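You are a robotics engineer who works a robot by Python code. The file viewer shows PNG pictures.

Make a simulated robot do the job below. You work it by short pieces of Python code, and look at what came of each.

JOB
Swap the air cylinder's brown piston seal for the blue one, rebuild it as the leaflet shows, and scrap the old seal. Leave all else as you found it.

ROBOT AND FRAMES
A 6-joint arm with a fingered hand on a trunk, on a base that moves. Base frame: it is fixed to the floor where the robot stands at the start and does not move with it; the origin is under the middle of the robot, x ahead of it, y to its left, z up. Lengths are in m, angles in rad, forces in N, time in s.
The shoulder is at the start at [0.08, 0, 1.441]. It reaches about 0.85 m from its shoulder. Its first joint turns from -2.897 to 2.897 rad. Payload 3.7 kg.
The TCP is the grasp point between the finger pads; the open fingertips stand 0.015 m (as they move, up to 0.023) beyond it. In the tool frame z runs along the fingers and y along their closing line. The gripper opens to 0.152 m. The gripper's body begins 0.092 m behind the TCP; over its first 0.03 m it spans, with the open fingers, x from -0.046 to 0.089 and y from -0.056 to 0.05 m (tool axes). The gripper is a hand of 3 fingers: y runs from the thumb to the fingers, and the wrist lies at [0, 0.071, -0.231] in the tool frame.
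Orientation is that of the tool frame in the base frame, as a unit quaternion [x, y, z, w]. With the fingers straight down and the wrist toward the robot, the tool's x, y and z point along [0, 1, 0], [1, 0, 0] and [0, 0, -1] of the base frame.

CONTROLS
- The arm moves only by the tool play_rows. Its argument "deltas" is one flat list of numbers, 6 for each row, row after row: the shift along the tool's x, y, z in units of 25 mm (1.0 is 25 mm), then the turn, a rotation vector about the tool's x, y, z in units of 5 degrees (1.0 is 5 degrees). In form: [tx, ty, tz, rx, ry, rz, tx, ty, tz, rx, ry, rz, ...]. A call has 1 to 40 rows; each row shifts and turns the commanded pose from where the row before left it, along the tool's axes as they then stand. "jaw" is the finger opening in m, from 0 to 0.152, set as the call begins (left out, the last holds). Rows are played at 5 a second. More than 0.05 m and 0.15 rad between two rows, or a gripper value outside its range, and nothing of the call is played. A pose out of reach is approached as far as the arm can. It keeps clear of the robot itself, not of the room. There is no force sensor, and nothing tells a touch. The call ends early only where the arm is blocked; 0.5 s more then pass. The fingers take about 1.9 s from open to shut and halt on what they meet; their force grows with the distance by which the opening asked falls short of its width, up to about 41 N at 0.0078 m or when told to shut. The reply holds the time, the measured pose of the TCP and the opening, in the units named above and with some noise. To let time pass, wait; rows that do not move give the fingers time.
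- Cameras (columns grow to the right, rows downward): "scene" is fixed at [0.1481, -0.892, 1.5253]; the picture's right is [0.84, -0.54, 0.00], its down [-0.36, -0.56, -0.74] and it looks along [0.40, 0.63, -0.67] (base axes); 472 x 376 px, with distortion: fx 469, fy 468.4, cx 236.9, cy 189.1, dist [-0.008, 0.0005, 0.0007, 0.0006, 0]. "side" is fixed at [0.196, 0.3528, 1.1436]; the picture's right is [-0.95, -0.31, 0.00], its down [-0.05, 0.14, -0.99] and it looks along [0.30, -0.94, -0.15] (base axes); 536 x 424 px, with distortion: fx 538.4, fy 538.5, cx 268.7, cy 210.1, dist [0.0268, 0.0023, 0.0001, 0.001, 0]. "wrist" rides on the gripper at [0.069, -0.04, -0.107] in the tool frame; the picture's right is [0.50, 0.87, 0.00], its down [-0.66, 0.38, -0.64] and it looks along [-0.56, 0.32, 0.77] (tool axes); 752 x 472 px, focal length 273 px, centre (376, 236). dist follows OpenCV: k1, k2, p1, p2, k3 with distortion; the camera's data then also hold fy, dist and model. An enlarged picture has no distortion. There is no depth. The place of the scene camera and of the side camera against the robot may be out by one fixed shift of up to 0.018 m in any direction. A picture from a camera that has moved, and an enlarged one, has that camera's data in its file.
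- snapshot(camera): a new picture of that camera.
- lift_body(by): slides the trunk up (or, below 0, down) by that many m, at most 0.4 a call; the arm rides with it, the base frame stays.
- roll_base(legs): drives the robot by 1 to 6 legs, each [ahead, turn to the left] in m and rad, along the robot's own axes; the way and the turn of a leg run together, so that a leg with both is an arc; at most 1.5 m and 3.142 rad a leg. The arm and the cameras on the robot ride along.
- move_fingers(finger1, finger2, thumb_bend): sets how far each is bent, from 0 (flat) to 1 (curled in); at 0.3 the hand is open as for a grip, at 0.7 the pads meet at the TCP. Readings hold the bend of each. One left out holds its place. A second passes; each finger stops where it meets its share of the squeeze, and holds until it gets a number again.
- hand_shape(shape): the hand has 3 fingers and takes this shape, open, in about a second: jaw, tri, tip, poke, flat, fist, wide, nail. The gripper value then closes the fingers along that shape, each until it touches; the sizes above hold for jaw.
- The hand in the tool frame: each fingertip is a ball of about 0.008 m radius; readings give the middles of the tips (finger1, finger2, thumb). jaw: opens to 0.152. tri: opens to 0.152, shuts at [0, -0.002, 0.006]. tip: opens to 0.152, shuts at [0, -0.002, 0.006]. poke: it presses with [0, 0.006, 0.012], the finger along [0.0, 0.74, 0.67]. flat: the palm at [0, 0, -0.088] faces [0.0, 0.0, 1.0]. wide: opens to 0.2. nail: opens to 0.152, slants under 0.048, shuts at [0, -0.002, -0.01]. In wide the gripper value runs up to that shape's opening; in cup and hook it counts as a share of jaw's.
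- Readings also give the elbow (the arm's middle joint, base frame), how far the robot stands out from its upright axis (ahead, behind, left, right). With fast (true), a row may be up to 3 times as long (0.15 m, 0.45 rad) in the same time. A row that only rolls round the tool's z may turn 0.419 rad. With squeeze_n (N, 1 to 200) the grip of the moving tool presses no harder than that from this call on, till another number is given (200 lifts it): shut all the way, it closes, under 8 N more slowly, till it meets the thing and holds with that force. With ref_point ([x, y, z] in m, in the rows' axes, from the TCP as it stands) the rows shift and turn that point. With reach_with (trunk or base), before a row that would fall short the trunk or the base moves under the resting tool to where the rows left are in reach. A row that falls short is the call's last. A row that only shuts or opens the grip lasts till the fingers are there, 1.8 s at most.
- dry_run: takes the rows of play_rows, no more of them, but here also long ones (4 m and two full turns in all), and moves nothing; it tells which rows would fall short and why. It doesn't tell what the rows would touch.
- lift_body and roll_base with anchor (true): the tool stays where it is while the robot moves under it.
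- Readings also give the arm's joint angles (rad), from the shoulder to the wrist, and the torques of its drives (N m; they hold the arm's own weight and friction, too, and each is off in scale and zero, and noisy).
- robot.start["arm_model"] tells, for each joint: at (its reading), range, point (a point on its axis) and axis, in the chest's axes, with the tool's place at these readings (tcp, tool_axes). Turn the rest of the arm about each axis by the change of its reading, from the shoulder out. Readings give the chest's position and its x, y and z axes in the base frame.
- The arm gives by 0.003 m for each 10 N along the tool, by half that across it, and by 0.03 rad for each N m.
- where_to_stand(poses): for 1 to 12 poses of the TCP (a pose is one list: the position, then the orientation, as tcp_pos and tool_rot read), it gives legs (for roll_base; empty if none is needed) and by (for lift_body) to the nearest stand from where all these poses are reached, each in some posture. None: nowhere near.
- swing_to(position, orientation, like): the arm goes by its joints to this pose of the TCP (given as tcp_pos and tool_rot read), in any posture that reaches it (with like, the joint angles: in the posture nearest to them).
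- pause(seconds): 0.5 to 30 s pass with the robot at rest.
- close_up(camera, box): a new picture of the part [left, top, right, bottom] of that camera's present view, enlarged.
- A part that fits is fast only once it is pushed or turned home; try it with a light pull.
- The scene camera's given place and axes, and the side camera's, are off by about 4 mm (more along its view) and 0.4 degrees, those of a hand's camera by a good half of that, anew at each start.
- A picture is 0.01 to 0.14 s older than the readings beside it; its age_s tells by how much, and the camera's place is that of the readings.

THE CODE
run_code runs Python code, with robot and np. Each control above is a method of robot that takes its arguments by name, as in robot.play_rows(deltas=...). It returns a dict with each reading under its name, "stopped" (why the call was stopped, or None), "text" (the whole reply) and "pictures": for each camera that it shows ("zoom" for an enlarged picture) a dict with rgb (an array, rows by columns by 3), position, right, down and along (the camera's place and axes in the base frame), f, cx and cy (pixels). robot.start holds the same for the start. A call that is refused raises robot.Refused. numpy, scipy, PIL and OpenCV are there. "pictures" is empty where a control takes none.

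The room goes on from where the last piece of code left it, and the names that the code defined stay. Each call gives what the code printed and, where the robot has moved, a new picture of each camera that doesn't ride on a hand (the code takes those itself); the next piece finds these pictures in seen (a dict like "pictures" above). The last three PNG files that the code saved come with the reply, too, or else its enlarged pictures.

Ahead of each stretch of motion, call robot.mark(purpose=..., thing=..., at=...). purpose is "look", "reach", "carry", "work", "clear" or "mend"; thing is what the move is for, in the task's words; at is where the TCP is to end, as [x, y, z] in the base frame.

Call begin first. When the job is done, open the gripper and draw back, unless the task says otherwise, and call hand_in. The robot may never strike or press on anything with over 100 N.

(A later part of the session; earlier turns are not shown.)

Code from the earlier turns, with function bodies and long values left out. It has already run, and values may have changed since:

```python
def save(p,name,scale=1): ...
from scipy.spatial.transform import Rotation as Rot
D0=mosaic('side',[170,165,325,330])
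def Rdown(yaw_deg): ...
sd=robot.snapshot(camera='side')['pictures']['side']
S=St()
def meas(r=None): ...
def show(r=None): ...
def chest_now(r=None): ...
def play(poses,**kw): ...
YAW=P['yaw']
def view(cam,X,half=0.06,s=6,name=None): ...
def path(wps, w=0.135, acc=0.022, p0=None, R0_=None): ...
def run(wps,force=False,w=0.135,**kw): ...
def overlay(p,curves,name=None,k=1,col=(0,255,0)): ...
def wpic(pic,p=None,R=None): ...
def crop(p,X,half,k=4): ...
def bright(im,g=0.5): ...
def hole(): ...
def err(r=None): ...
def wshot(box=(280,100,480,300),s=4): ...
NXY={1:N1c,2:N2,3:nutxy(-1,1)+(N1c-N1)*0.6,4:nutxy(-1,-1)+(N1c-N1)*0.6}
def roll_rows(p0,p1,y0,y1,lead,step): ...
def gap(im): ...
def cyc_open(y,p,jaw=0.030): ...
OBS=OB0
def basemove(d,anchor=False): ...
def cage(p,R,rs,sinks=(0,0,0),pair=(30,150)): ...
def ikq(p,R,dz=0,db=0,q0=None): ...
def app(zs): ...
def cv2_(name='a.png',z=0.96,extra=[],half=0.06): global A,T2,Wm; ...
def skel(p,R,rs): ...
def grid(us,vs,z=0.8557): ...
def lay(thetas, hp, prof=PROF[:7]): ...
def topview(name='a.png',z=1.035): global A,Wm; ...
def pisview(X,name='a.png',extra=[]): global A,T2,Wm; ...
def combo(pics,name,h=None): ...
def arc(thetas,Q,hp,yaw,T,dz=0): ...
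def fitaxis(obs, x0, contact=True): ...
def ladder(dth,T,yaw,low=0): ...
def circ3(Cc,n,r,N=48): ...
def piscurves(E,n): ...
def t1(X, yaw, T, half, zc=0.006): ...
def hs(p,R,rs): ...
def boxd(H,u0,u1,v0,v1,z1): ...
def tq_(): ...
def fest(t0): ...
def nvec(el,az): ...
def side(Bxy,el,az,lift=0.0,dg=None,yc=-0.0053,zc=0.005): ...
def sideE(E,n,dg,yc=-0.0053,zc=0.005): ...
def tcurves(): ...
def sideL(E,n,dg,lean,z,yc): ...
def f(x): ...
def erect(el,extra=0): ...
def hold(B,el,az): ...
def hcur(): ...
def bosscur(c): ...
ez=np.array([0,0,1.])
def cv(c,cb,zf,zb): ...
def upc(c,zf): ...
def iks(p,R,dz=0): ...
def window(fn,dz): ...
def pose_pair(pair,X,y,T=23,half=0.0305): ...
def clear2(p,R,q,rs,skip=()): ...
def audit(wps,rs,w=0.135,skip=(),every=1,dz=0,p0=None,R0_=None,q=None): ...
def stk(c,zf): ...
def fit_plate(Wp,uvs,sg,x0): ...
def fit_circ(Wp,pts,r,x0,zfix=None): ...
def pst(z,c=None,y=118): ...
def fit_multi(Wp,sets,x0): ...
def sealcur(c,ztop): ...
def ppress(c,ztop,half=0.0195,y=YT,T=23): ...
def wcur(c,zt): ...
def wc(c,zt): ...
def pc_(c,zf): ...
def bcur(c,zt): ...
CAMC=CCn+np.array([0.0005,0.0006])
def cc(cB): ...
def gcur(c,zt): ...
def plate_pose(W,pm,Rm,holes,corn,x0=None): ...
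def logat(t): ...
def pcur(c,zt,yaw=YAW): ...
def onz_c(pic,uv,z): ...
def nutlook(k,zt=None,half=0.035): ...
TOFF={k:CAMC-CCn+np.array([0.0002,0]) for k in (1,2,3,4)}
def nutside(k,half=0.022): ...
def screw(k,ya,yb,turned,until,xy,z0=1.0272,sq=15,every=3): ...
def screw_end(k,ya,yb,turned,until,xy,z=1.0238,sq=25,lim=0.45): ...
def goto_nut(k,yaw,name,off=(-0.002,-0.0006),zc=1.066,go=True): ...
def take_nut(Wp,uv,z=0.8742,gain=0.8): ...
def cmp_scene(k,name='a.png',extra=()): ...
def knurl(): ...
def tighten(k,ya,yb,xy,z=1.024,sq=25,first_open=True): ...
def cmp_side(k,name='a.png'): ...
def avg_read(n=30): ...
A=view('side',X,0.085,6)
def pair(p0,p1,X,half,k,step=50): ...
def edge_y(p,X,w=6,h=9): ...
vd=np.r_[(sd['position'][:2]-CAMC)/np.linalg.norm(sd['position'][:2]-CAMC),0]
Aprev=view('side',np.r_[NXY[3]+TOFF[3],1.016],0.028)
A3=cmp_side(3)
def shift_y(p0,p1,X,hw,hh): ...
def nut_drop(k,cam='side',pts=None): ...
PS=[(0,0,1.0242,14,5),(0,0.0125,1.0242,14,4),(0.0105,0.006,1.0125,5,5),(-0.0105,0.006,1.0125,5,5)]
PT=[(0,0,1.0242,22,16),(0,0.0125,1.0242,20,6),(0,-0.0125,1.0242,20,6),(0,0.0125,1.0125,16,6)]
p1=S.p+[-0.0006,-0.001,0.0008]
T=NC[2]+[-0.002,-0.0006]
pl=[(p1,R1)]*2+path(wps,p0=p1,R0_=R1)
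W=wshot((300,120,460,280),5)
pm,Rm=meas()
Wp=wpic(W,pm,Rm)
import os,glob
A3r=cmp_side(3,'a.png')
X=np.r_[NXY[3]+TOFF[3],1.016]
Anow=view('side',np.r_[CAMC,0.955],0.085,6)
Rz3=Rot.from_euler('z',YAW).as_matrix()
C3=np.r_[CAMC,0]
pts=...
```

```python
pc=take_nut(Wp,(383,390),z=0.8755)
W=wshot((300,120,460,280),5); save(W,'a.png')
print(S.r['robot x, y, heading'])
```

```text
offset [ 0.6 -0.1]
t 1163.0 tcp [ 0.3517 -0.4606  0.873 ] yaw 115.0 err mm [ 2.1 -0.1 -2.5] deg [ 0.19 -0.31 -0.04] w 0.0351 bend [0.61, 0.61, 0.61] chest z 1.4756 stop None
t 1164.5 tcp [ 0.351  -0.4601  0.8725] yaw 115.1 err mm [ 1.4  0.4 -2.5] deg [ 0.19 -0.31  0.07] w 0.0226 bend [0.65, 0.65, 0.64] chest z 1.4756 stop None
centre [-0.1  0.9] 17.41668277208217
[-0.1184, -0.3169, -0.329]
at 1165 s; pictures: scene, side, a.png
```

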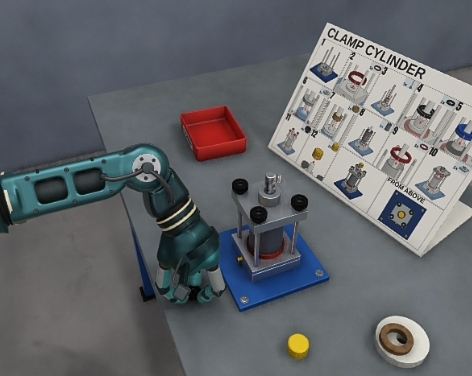

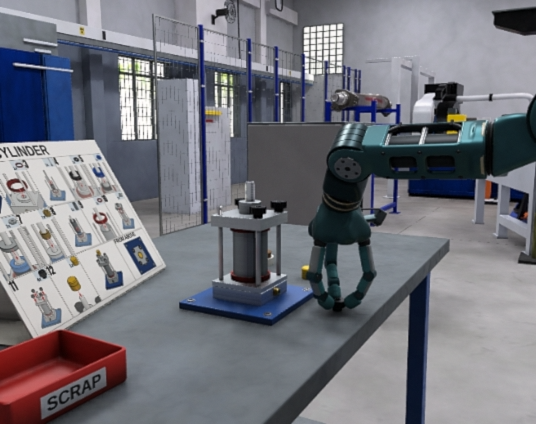

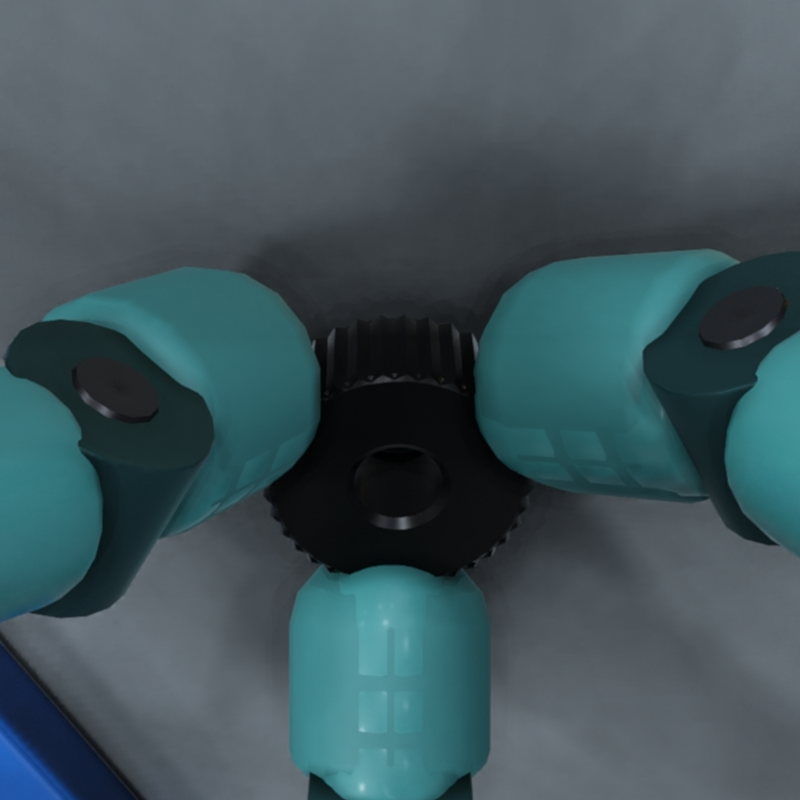

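```python
N2=NXY[2]+[-0.0005,-0.0002]
robot.mark(purpose='carry',thing='second thumb nut',at=[N2[0],N2[1],1.028])
wps=[(np.r_[pc[:2],1.03],Rdown(119),0.06,0.035),(np.r_[0.375,-0.425,1.088],Rdown(122),0,0.035)]
Q=audit(wps,[0.02]*3,skip=('nut2',)); run(wps)
basemove(0.052); ch,hd=chest_now(); print(ch,hd,S.p)
OBS.pop('nut2',None)
wps=[(np.r_[N2+[-0.004,0.006],1.088],Rdown(125),0.025,0.03),(np.r_[N2,1.058],Rdown(125),0.006,0.02),(np.r_[N2,1.0435],Rdown(125),0,0.010)]
Q=audit(wps,[0.02]*3); print([cage(p,R,[19]*3)['rod'] for p,R in path(wps)])
print([y for y in range(56,130,2) if iks(np.r_[N2,1.027],Rdown(y),0)[1]<3e-4]); print(cage(np.r_[N2,1.024],Rdown(126),[24]*3),cage(np.r_[N2,1.024],Rdown(65),[24]*3))
```

```text
8 rows tabl25 cyl32 cyl46 cyl52 cyl58 cyl62 cyl68 cyl73
q range [-0.27  0.2   0.    1.41 -0.6  -1.79 -2.45] [-0.18  0.39  0.    1.89 -0.54 -1.24 -2.07] max step 0.13
t 1166.6 tcp [ 0.3778 -0.426   1.0865] yaw 122.0 err mm [ 2.8 -1.  -1.5] deg [ 0.2  -0.3   0.05] w 0.0226 bend [0.65, 0.65, 0.64] chest z 1.4756 stop None
t 1168.0 tcp [ 0.4295 -0.4429  1.0847] yaw 122.0 err mm [ 2.8 -1.  -1.5] deg [ 0.5  -0.09  0.05] w 0.0226 bend [0.65, 0.65, 0.64] chest z 1.4762 stop None
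[-0.0701, -0.3357, -0.316]
[-0.0633 -0.3353  1.4762] -0.31896786489305956 [ 0.4267 -0.4419  1.0862]
7 rows rod40 rod24 rod23 rod32 rod24 cyl12 cyl3
q range [-0.31  0.42  0.    1.29 -0.57 -1.76 -2.43] [-0.28  0.63  0.    1.82 -0.55 -1.47 -2.27] max step 0.14
[28.7, 14.4, 17.9, 22.4, 14.9, 8.6, 7.7]
[56, 58, 60, 62, 64, 66, 68, 70, 72, 74, 76, 78, 80, 82, 84, 86, 88, 90, 92, 94, 96, 98, 100, 102, 104, 106, 108, 110, 112, 114, 116, 118, 120, 122, 124, 126, 128]
{'tie': 11.1, 'rod': 6.3, 'block': 111.1, 'gask': 102.5, 'plate': 142.8, 'table': 153.1, 'stack': 74.9} {'tie': 11.3, 'rod': 6.3, 'block': 111.1, 'gask': 102.5, 'plate': 142.8, 'table': 153.1, 'stack': 69.2}
at 1168 s; pictures: scene, side
```

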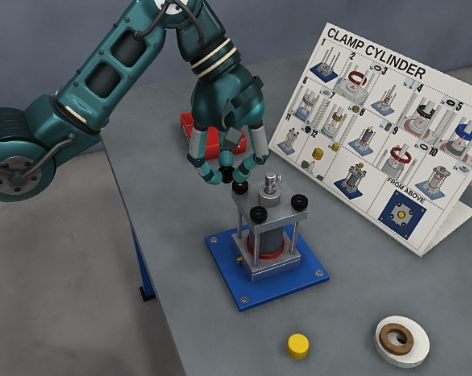

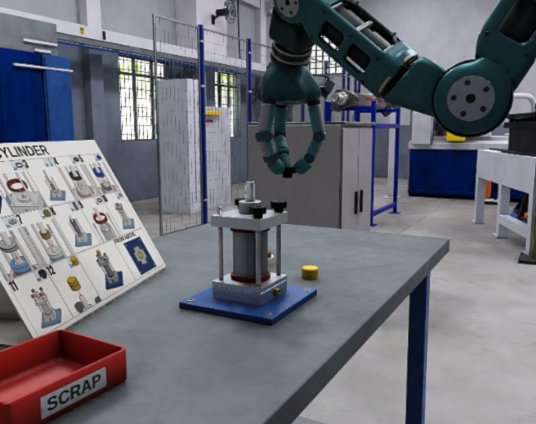

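```python
wps[-1]=(np.r_[N2,1.0445],Rdown(125),0,0.010)
run(wps); print(S.r['fingertips']); A,B,W=nutlook(2,meas()[0][2]+0.002)
```

```text
t 1169.9 tcp [ 0.5351 -0.4296  1.0443] yaw 125.3 err mm [-1.2  0.8 -0.2] deg [ 0.25 -0.4   0.28] w 0.0226 bend [0.65, 0.65, 0.64] chest z 1.476 stop None
[[0.0155, 0.0086, 0.0063], [-0.0157, 0.0087, 0.0046], [0.0005, -0.0165, 0.0042]]
at 1170 s; pictures: scene, side, a.png, b.png
```

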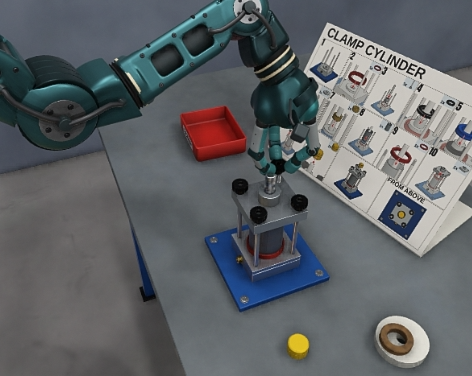

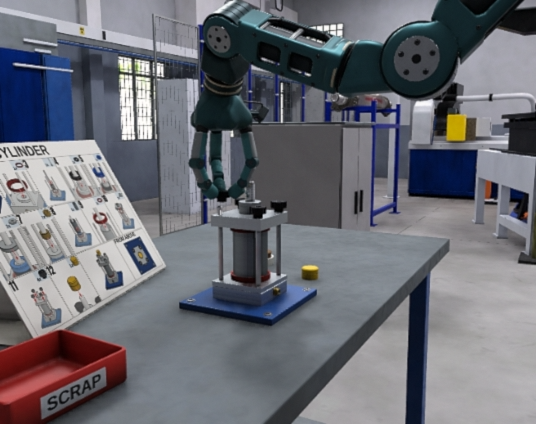

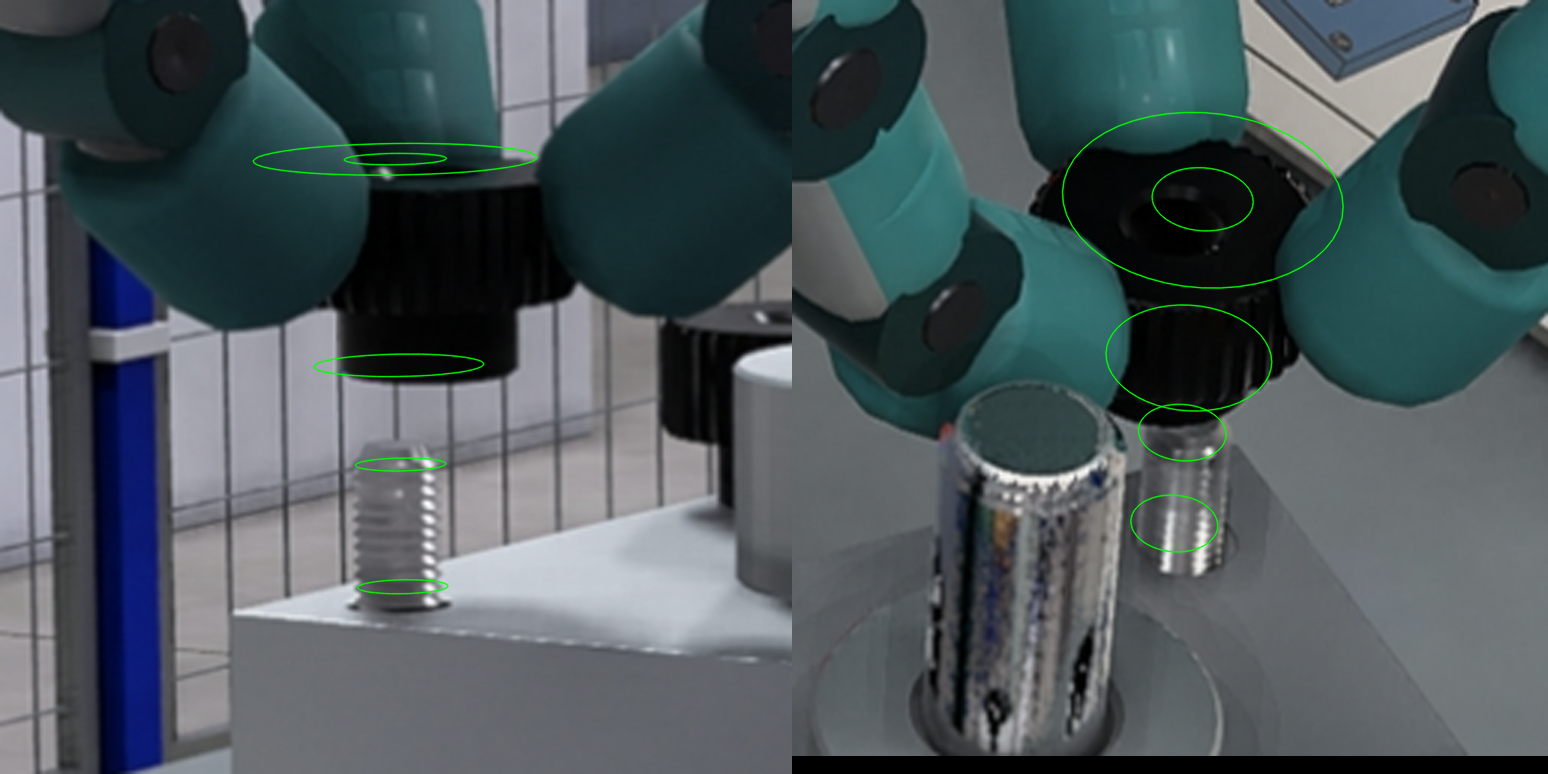

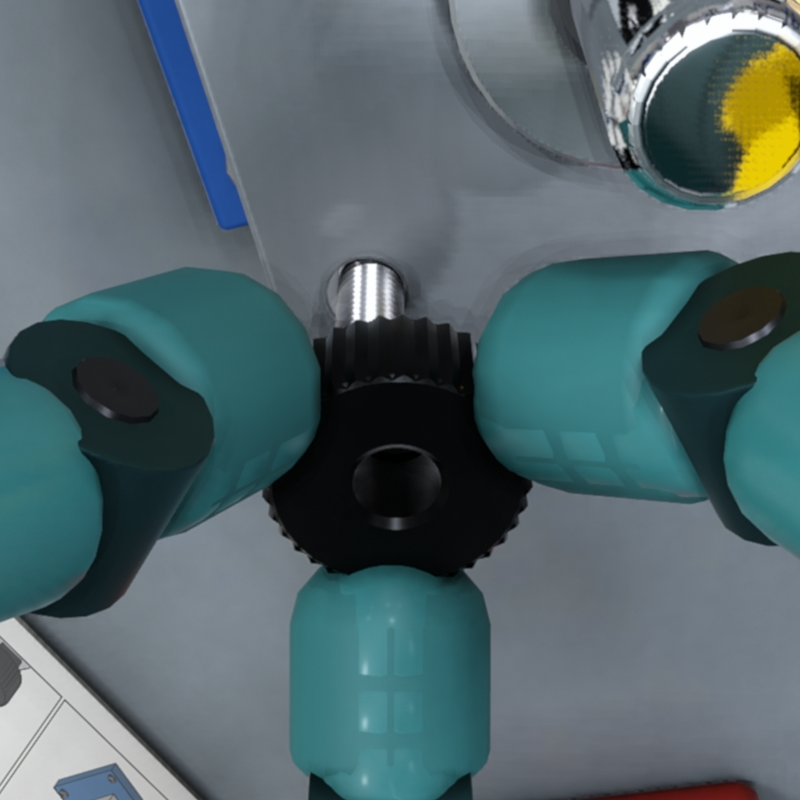

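```python
N2b=N2+[0.0031,-0.0011]
play([(np.r_[N2+0.6*(N2b-N2),1.0435],S.R),(np.r_[N2b,1.042],S.R),(np.r_[N2b,1.0405],S.R)]); show(); A,B,W=nutlook(2,1.0413)
```

```text
t 1170.9 tcp [ 0.5383 -0.4297  1.0421] yaw 125.3 err mm [-1.1  1.8  1.6] deg [ 0.25 -0.4   0.28] w 0.0209 bend [0.65, 0.65, 0.65] chest z 1.4771 stop None
at 1171 s; pictures: scene, side, a.png, b.png
```

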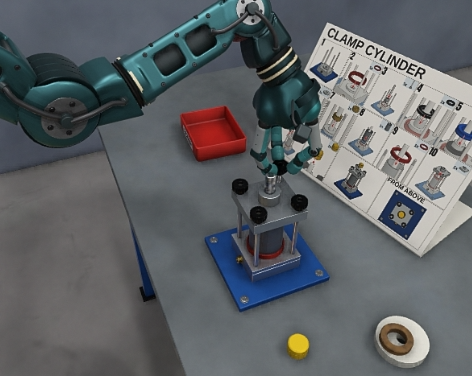

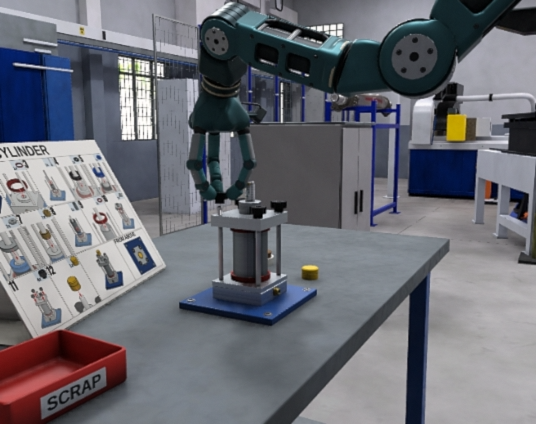

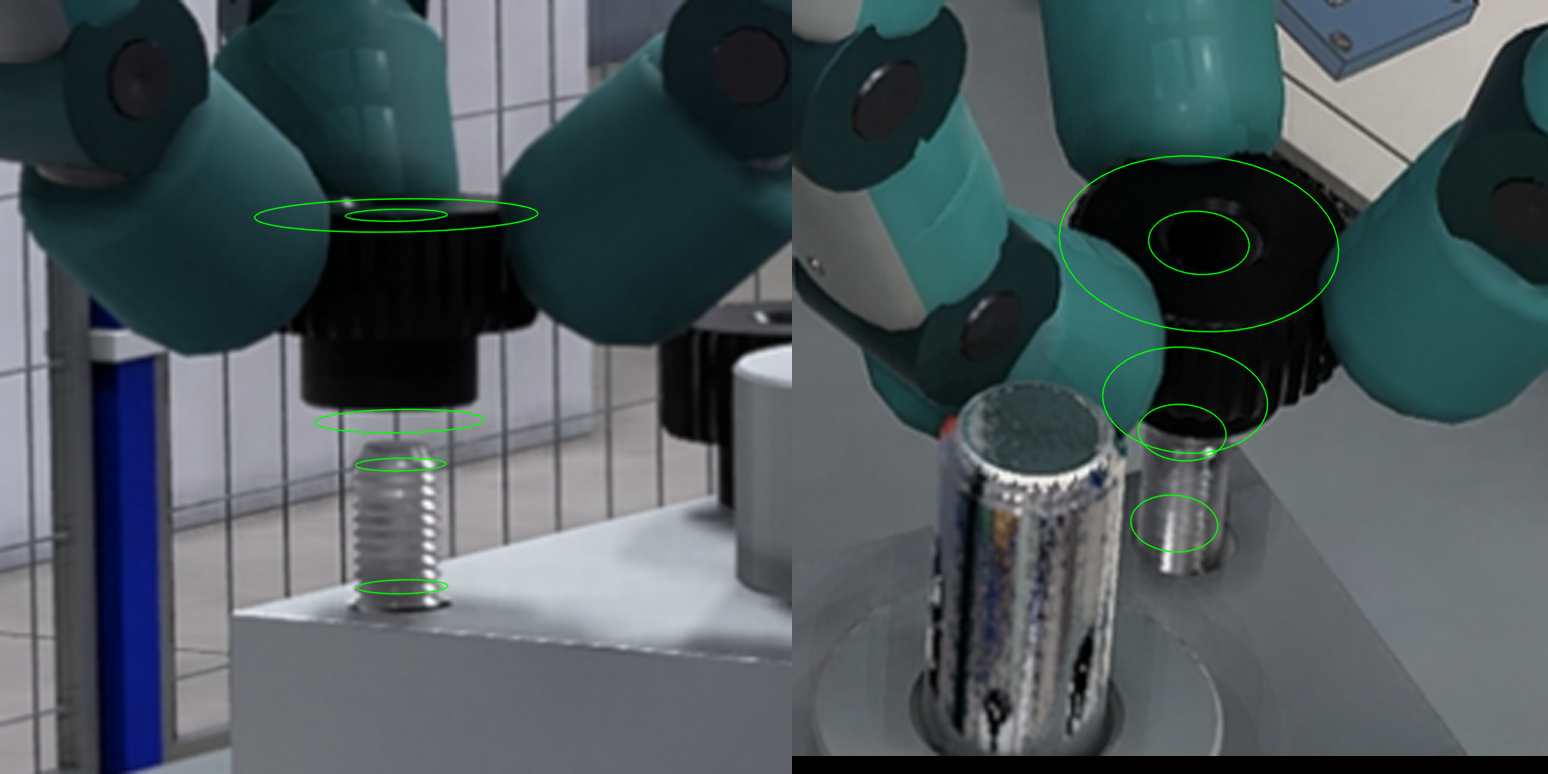

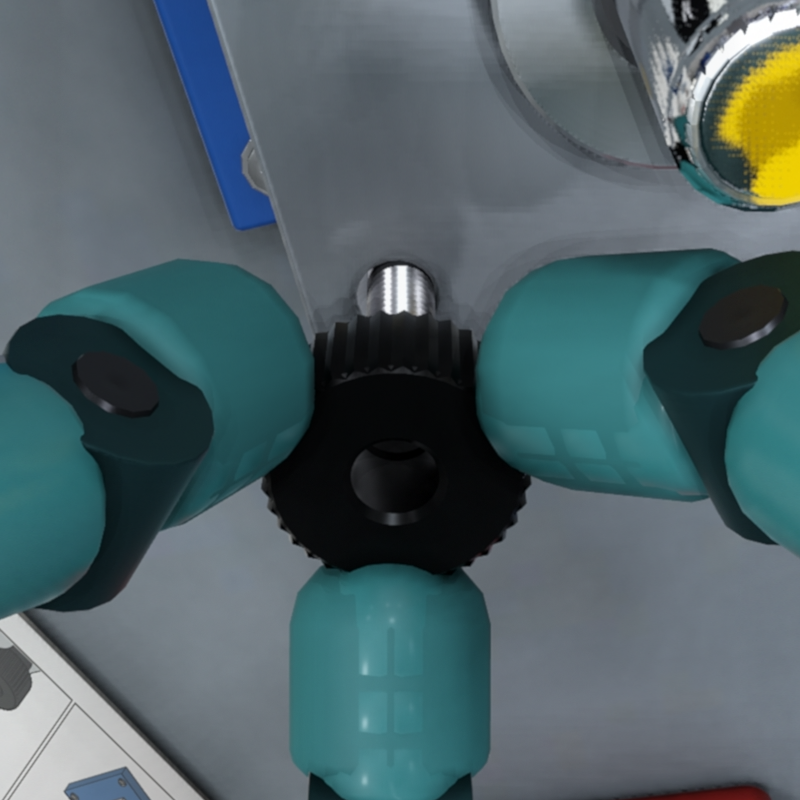

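```python
N2b=N2b+[-0.0006,0.0]
play([(np.r_[N2b,z],S.R) for z in (1.0385,1.035,1.0315,1.0285,1.026)]); show(); h0=hole(); s0=nutside(2)
if err()[2]<0.0035:
    robot.mark(purpose='work',thing='second thumb nut',at=[N2b[0],N2b[1],1.022])
    play(roll_rows(S.p.copy(),S.p+[0,0,-0.0012],125,65,0,16),squeeze_n=15); show(); h1=hole(); s1=nutside(2)
    turned2=60
    turned2,new=screw(2,126,65,turned2,160,N2b+[0.0008,0.0006],z0=1.0255,every=9); h2=hole()
    combo([h0,h1,h2,s0,s1]+new,'a.png'); print([gap(h) for h in (h0,h1,h2)])
```

```text
t 1172.4 tcp [ 0.5381 -0.4305  1.0269] yaw 125.3 err mm [-0.7  1.   0.9] deg [ 0.25 -0.4   0.28] w 0.0217 bend [0.65, 0.65, 0.64] chest z 1.4771 stop None
t 1173.9 tcp [ 0.5361 -0.4302  1.0276] yaw 64.9 err mm [-2.7  1.3  2.8] deg [-0.02 -0.11 -0.07] w 0.0223 bend [0.65, 0.65, 0.65] chest z 1.4763 stop None
121 1177.5 [-2.8 -1.9  1.8] [1.7 1.2] w 0.0218 lag 0.04 tq 0.3 
182 1181.0 [-2.7 -2.1  0.9] [1.5 0.8] w 0.0209 lag 0.18 tq 0.15 
[(223, 80), (231, 74), (211, 83)]
at 1181 s; pictures: scene, side, a.png
```

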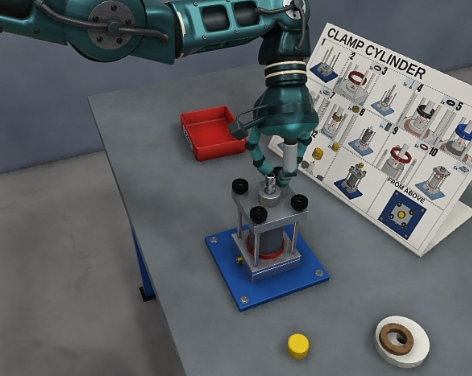

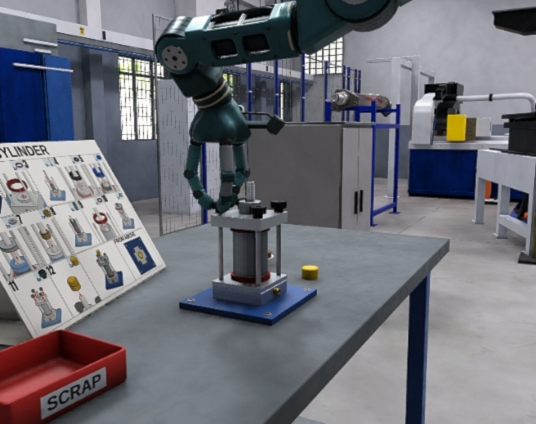

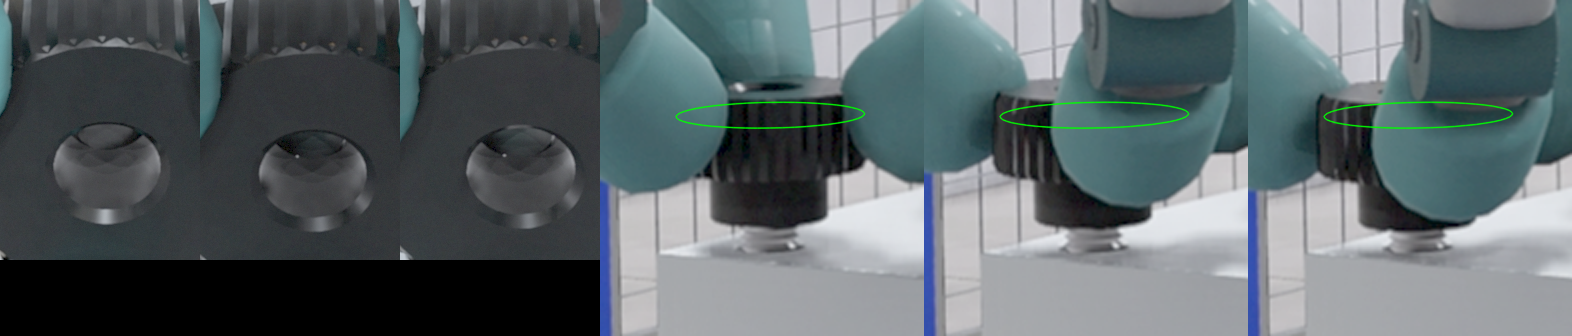

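```python
N2c=N2b+[0.0002,0.0013]
turned2,new=screw(2,126,65,turned2,1080,N2c,z0=1.0255,every=4)
cmp_side(2); combo(new,'b.png'); nut_drop(2,'side',PS)
```

```text
243 1184.8 [-2.4 -0.8  1.5] [ 0.3 -0.2] w 0.0203 lag -0.07 tq 0.14 
304 1188.3 [-1.7 -0.8  2.5] [ 0.5 -0.3] w 0.0229 lag 0.04 tq 0.28 
365 1191.8 [-2.3 -1.9  2.6] [0.2 1.1] w 0.0214 lag -0.18 tq 0.19 
426 1195.3 [-2.3 -1.7  1.8] [0.5 0.7] w 0.0204 lag -0.07 tq 0.22 
487 1199.2 [-2.5 -1.7  2.2] [0.4 0.7] w 0.0207 lag -0.18 tq 0.2 
548 1202.9 [-1.6 -1.   3.1] [0.6 0.7] w 0.0209 lag -0.18 tq 0.16 
609 1207.2 [-2.4 -0.4  2.6] [ 0.2 -0.5] w 0.024 lag 0.04 tq 0.19 
670 1211.5 [-2.8 -1.2  1.3] [1.2 0.4] w 0.0231 lag -0.07 tq 0.21 
731 1215.2 [-2.  -1.4  2.5] [0.6 0.7] w 0.0231 lag -0.07 tq 0.23 
792 1219.1 [-1.7 -1.7  2.2] [ 0.5 -0.3] w 0.0231 lag -0.29 tq 0.19 
853 1222.9 [-2.2 -2.   2.9] [-0.   1.4] w 0.0222 lag -0.43 tq 0.17 
914 1226.8 [-2.7 -0.7  3.7] [ 0.9 -0.2] w 0.0219 lag -0.29 tq 0.14 
975 1230.3 [-2.1 -0.5  2.1] [-0.7  0.7] w 0.0213 lag -0.54 tq 0.37 
1036 1233.9 [-3.1 -1.9  3.7] [-0.1  1. ] w 0.0196 lag -0.65 tq 0.26 
1097 1237.7 [-2.6 -2.   3.9] [0.1 0.6] w 0.0225 lag -0.54 tq 0.03 
2 side ['0.46(0.47)', '-0.04(0.03)', '1.05(0.84)', '-0.20(1.00)']
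at 1238 s; pictures: scene, side, a.png, b.png
```

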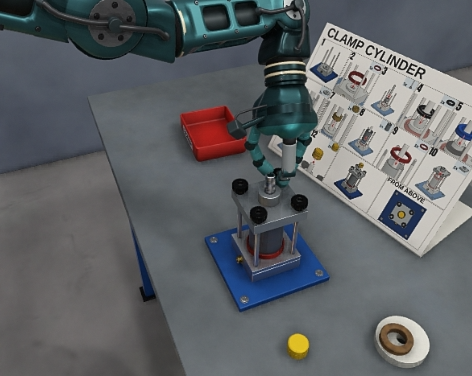

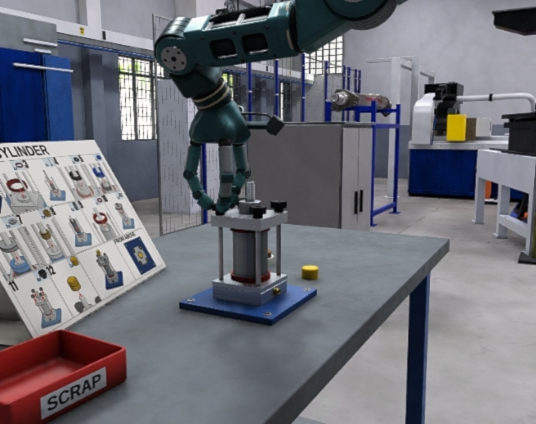

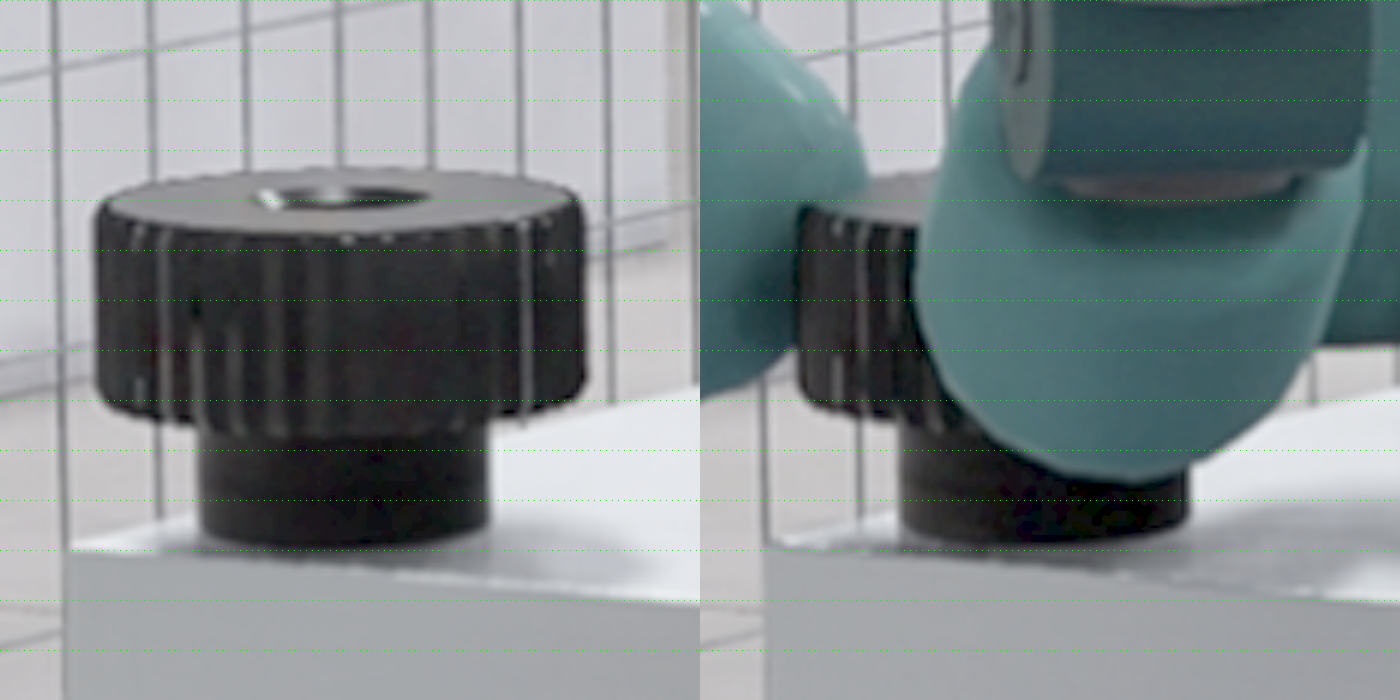

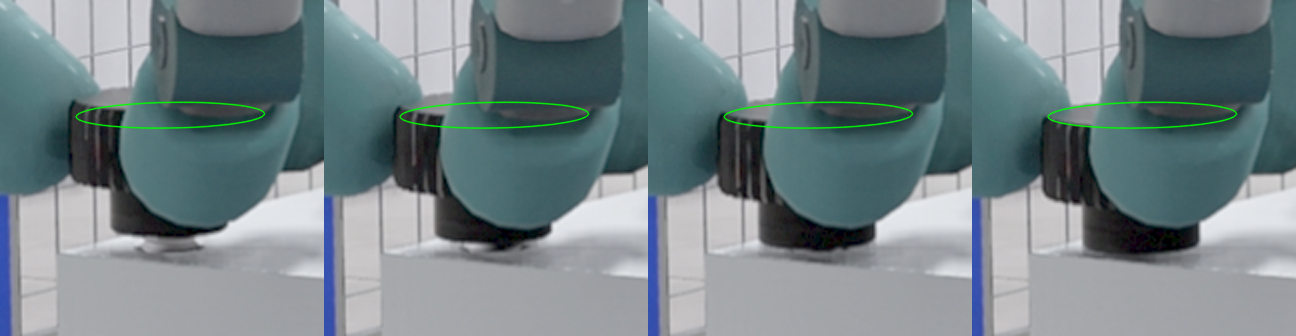

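```python
turned2,new,hs2=screw_end(2,126,76,turned2,1140,N2c,z=1.0222,sq=20)
nut_drop(2,'side',PS)
k0,k1=tighten(2,126,76,N2c,z=1.022,sq=20); turned2+=50
cmp_side(2); nut_drop(2,'side',PS); combo([k0.resize((680,640)),k1.resize((680,640))],'b.png')
```

```text
1147 1241.8 [-0.8 -1.5  2.8] [0.3 0.3] w 0.0229 lag -0.25 tq 0.12 
2 side ['-0.13(0.16)', '-0.40(0.19)', '-0.39(-0.10)', '-0.02(0.98)']
1247.4 [-2.3 -1.9  3.1] w 0.0198 lag -0.25 tq 0.1 0.11  [[0.016, 0.0092, 0.0059], [-0.0148, 0.0085, 0.005], [-0.0002, -0.0177, 0.0062]]
2 side ['0.09(0.33)', '0.03(0.46)', '-0.80(0.46)', '0.14(0.99)']
at 1247 s; pictures: scene, side, a.png, b.png
```

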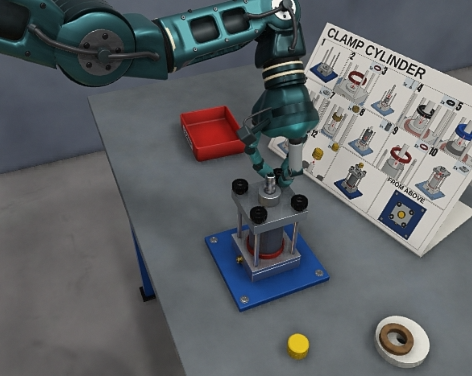

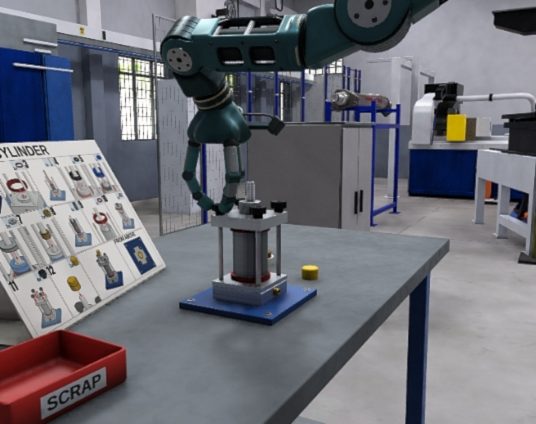

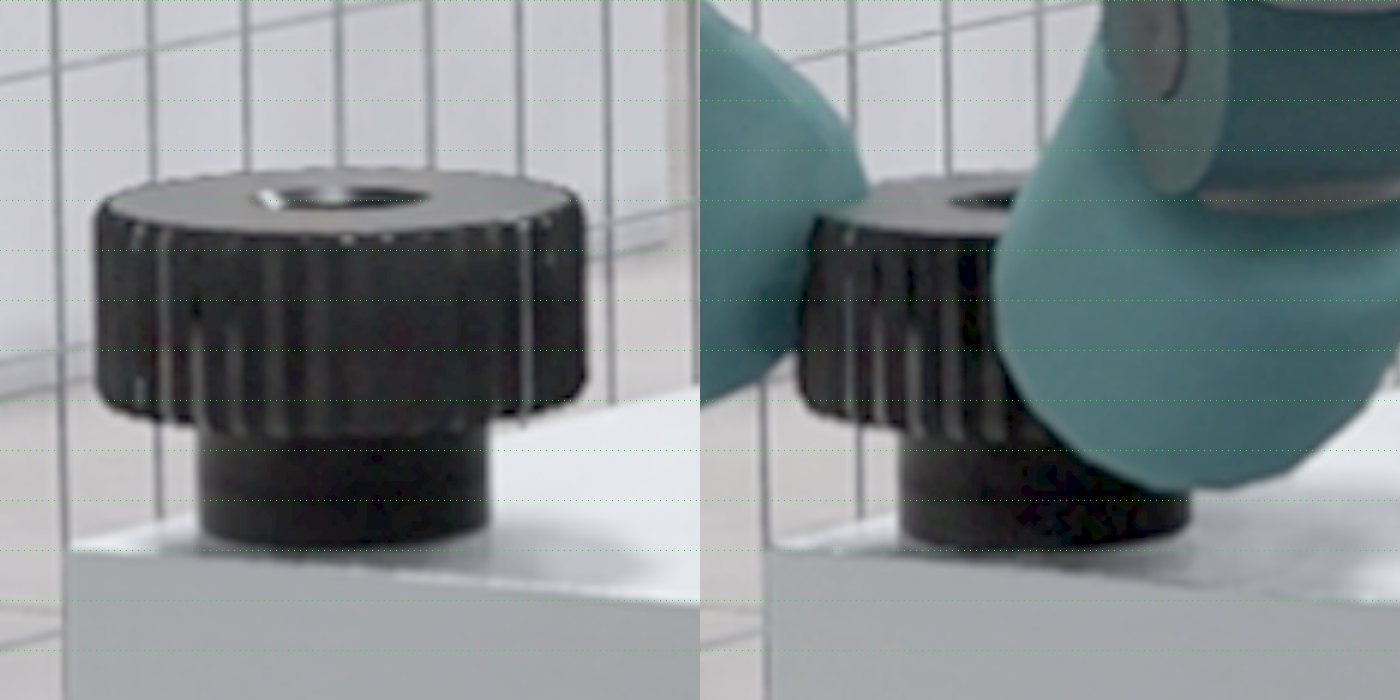

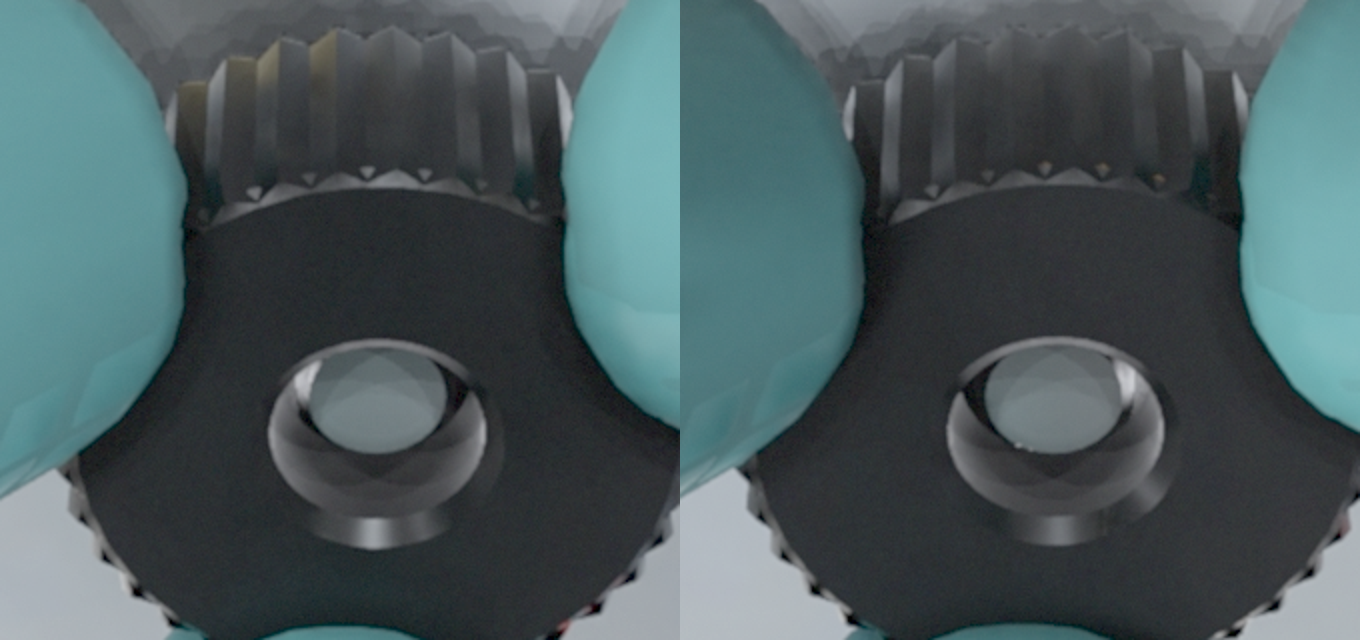

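```python
cyc_open(126,np.r_[N2c,1.0222],jaw=0.032); show()
for k in (2,3,4): nut_drop(k,'side',PS)
for k in (1,3,4): nut_drop(k,'scene',PT)
cmp_side(2,'a.png'); cmp_scene(1,'b.png')
```

```text
t 1249.7 tcp [ 0.5394 -0.4288  1.0244] yaw 125.9 err mm [0.4 1.4 2.2] deg [ 0.14 -0.44 -0.11] w 0.0328 bend [0.62, 0.62, 0.61] chest z 1.4765 stop None
2 side ['-0.02(0.74)', '0.02(0.93)', '0.17(0.98)', '0.04(0.98)']
3 side ['0.04(0.92)', '0.06(0.99)', '0.08(1.00)', '0.01(0.96)']
4 side ['0.04(0.99)', '0.04(0.99)', '0.06(0.99)', '0.03(0.99)']
1 scene ['0.14(0.94)', '0.12(0.66)', '0.16(0.72)', '0.10(0.85)']
3 scene ['0.15(0.94)', '0.19(0.97)', '0.15(0.99)', '0.15(0.87)']
4 scene ['0.14(0.96)', '0.13(0.89)', '0.22(0.96)', '0.11(0.95)']
at 1250 s; pictures: scene, side, a.png, b.png
```

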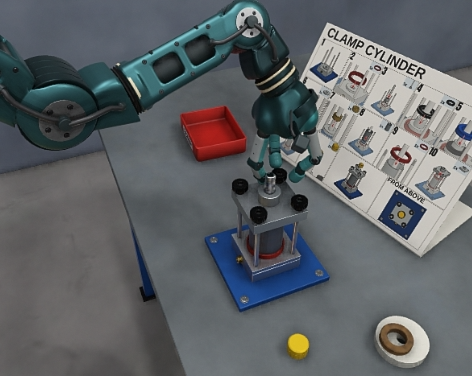

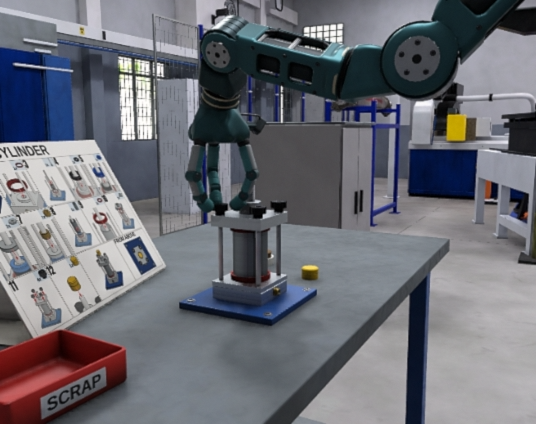

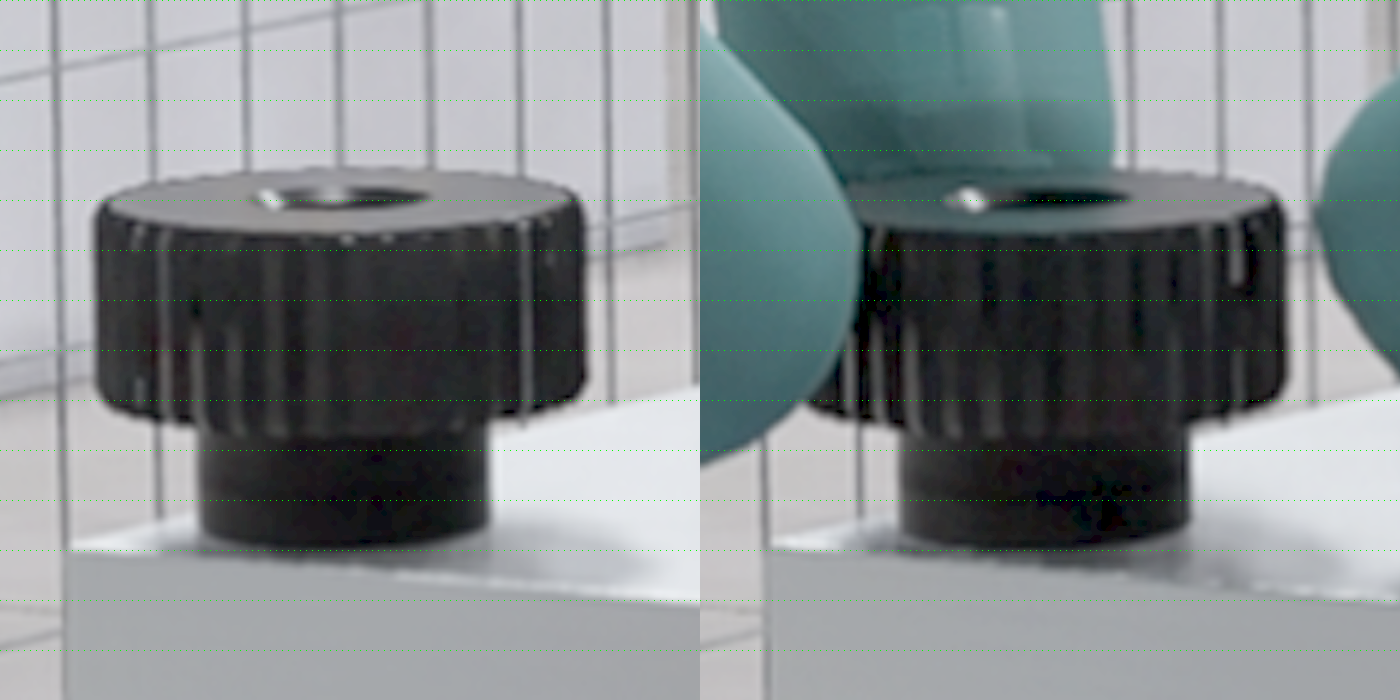

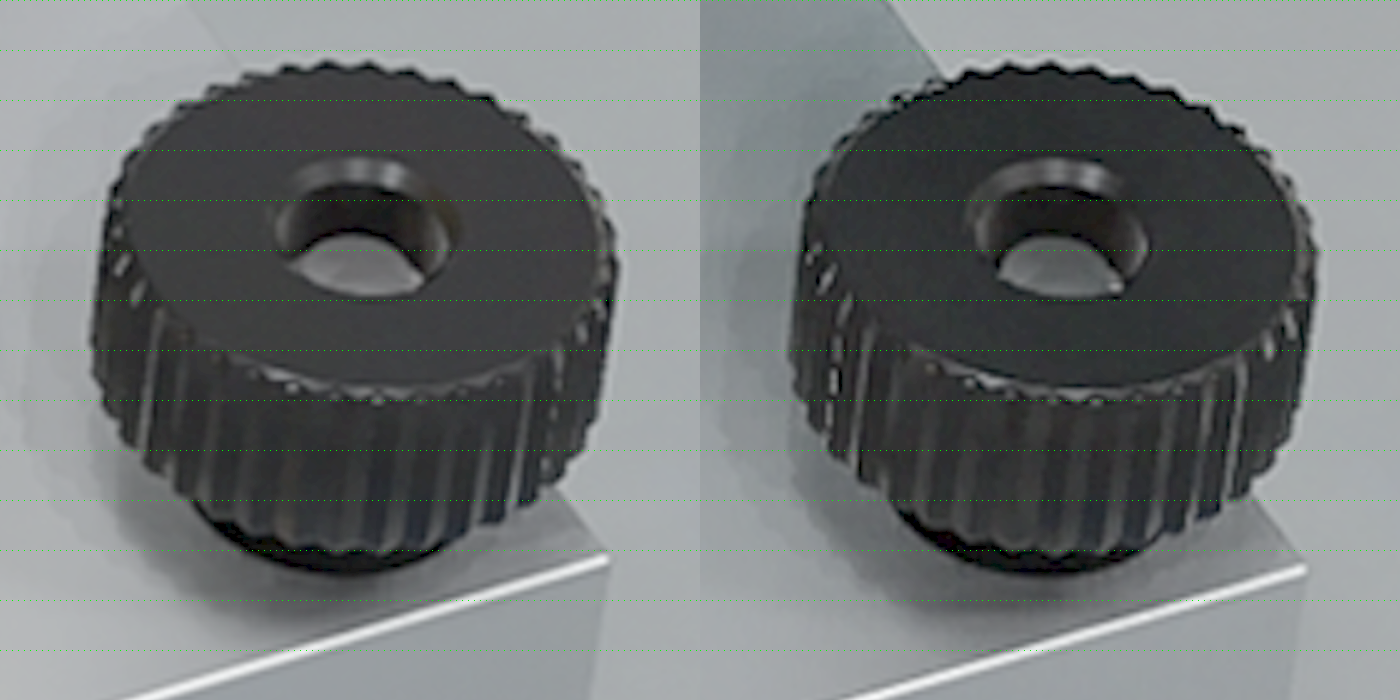

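```python
k0,k1=tighten(2,126,81,N2c,z=1.0212,sq=25,first_open=False); turned2+=45
cmp_side(2); nut_drop(2,'side',PS); combo([k0.resize((680,640)),k1.resize((680,640))],'b.png')
for k in (3,4): nut_drop(k,'side',PS)
```

```text
1253.1 [ 0.1 -3.3  2.9] w 0.0228 lag -0.18 tq 0.14 0.1  [[0.016, 0.0085, 0.0048], [-0.0145, 0.0083, 0.0053], [-0.0001, -0.0179, 0.005]]
2 side ['0.19(0.38)', '0.19(0.55)', '0.09(-0.13)', '0.25(0.99)']
3 side ['0.26(0.96)', '0.29(0.99)', '0.29(0.99)', '0.27(0.94)']
4 side ['0.16(0.97)', '0.16(0.99)', '0.19(0.99)', '0.17(0.99)']
at 1253 s; pictures: scene, side, a.png, b.png
```

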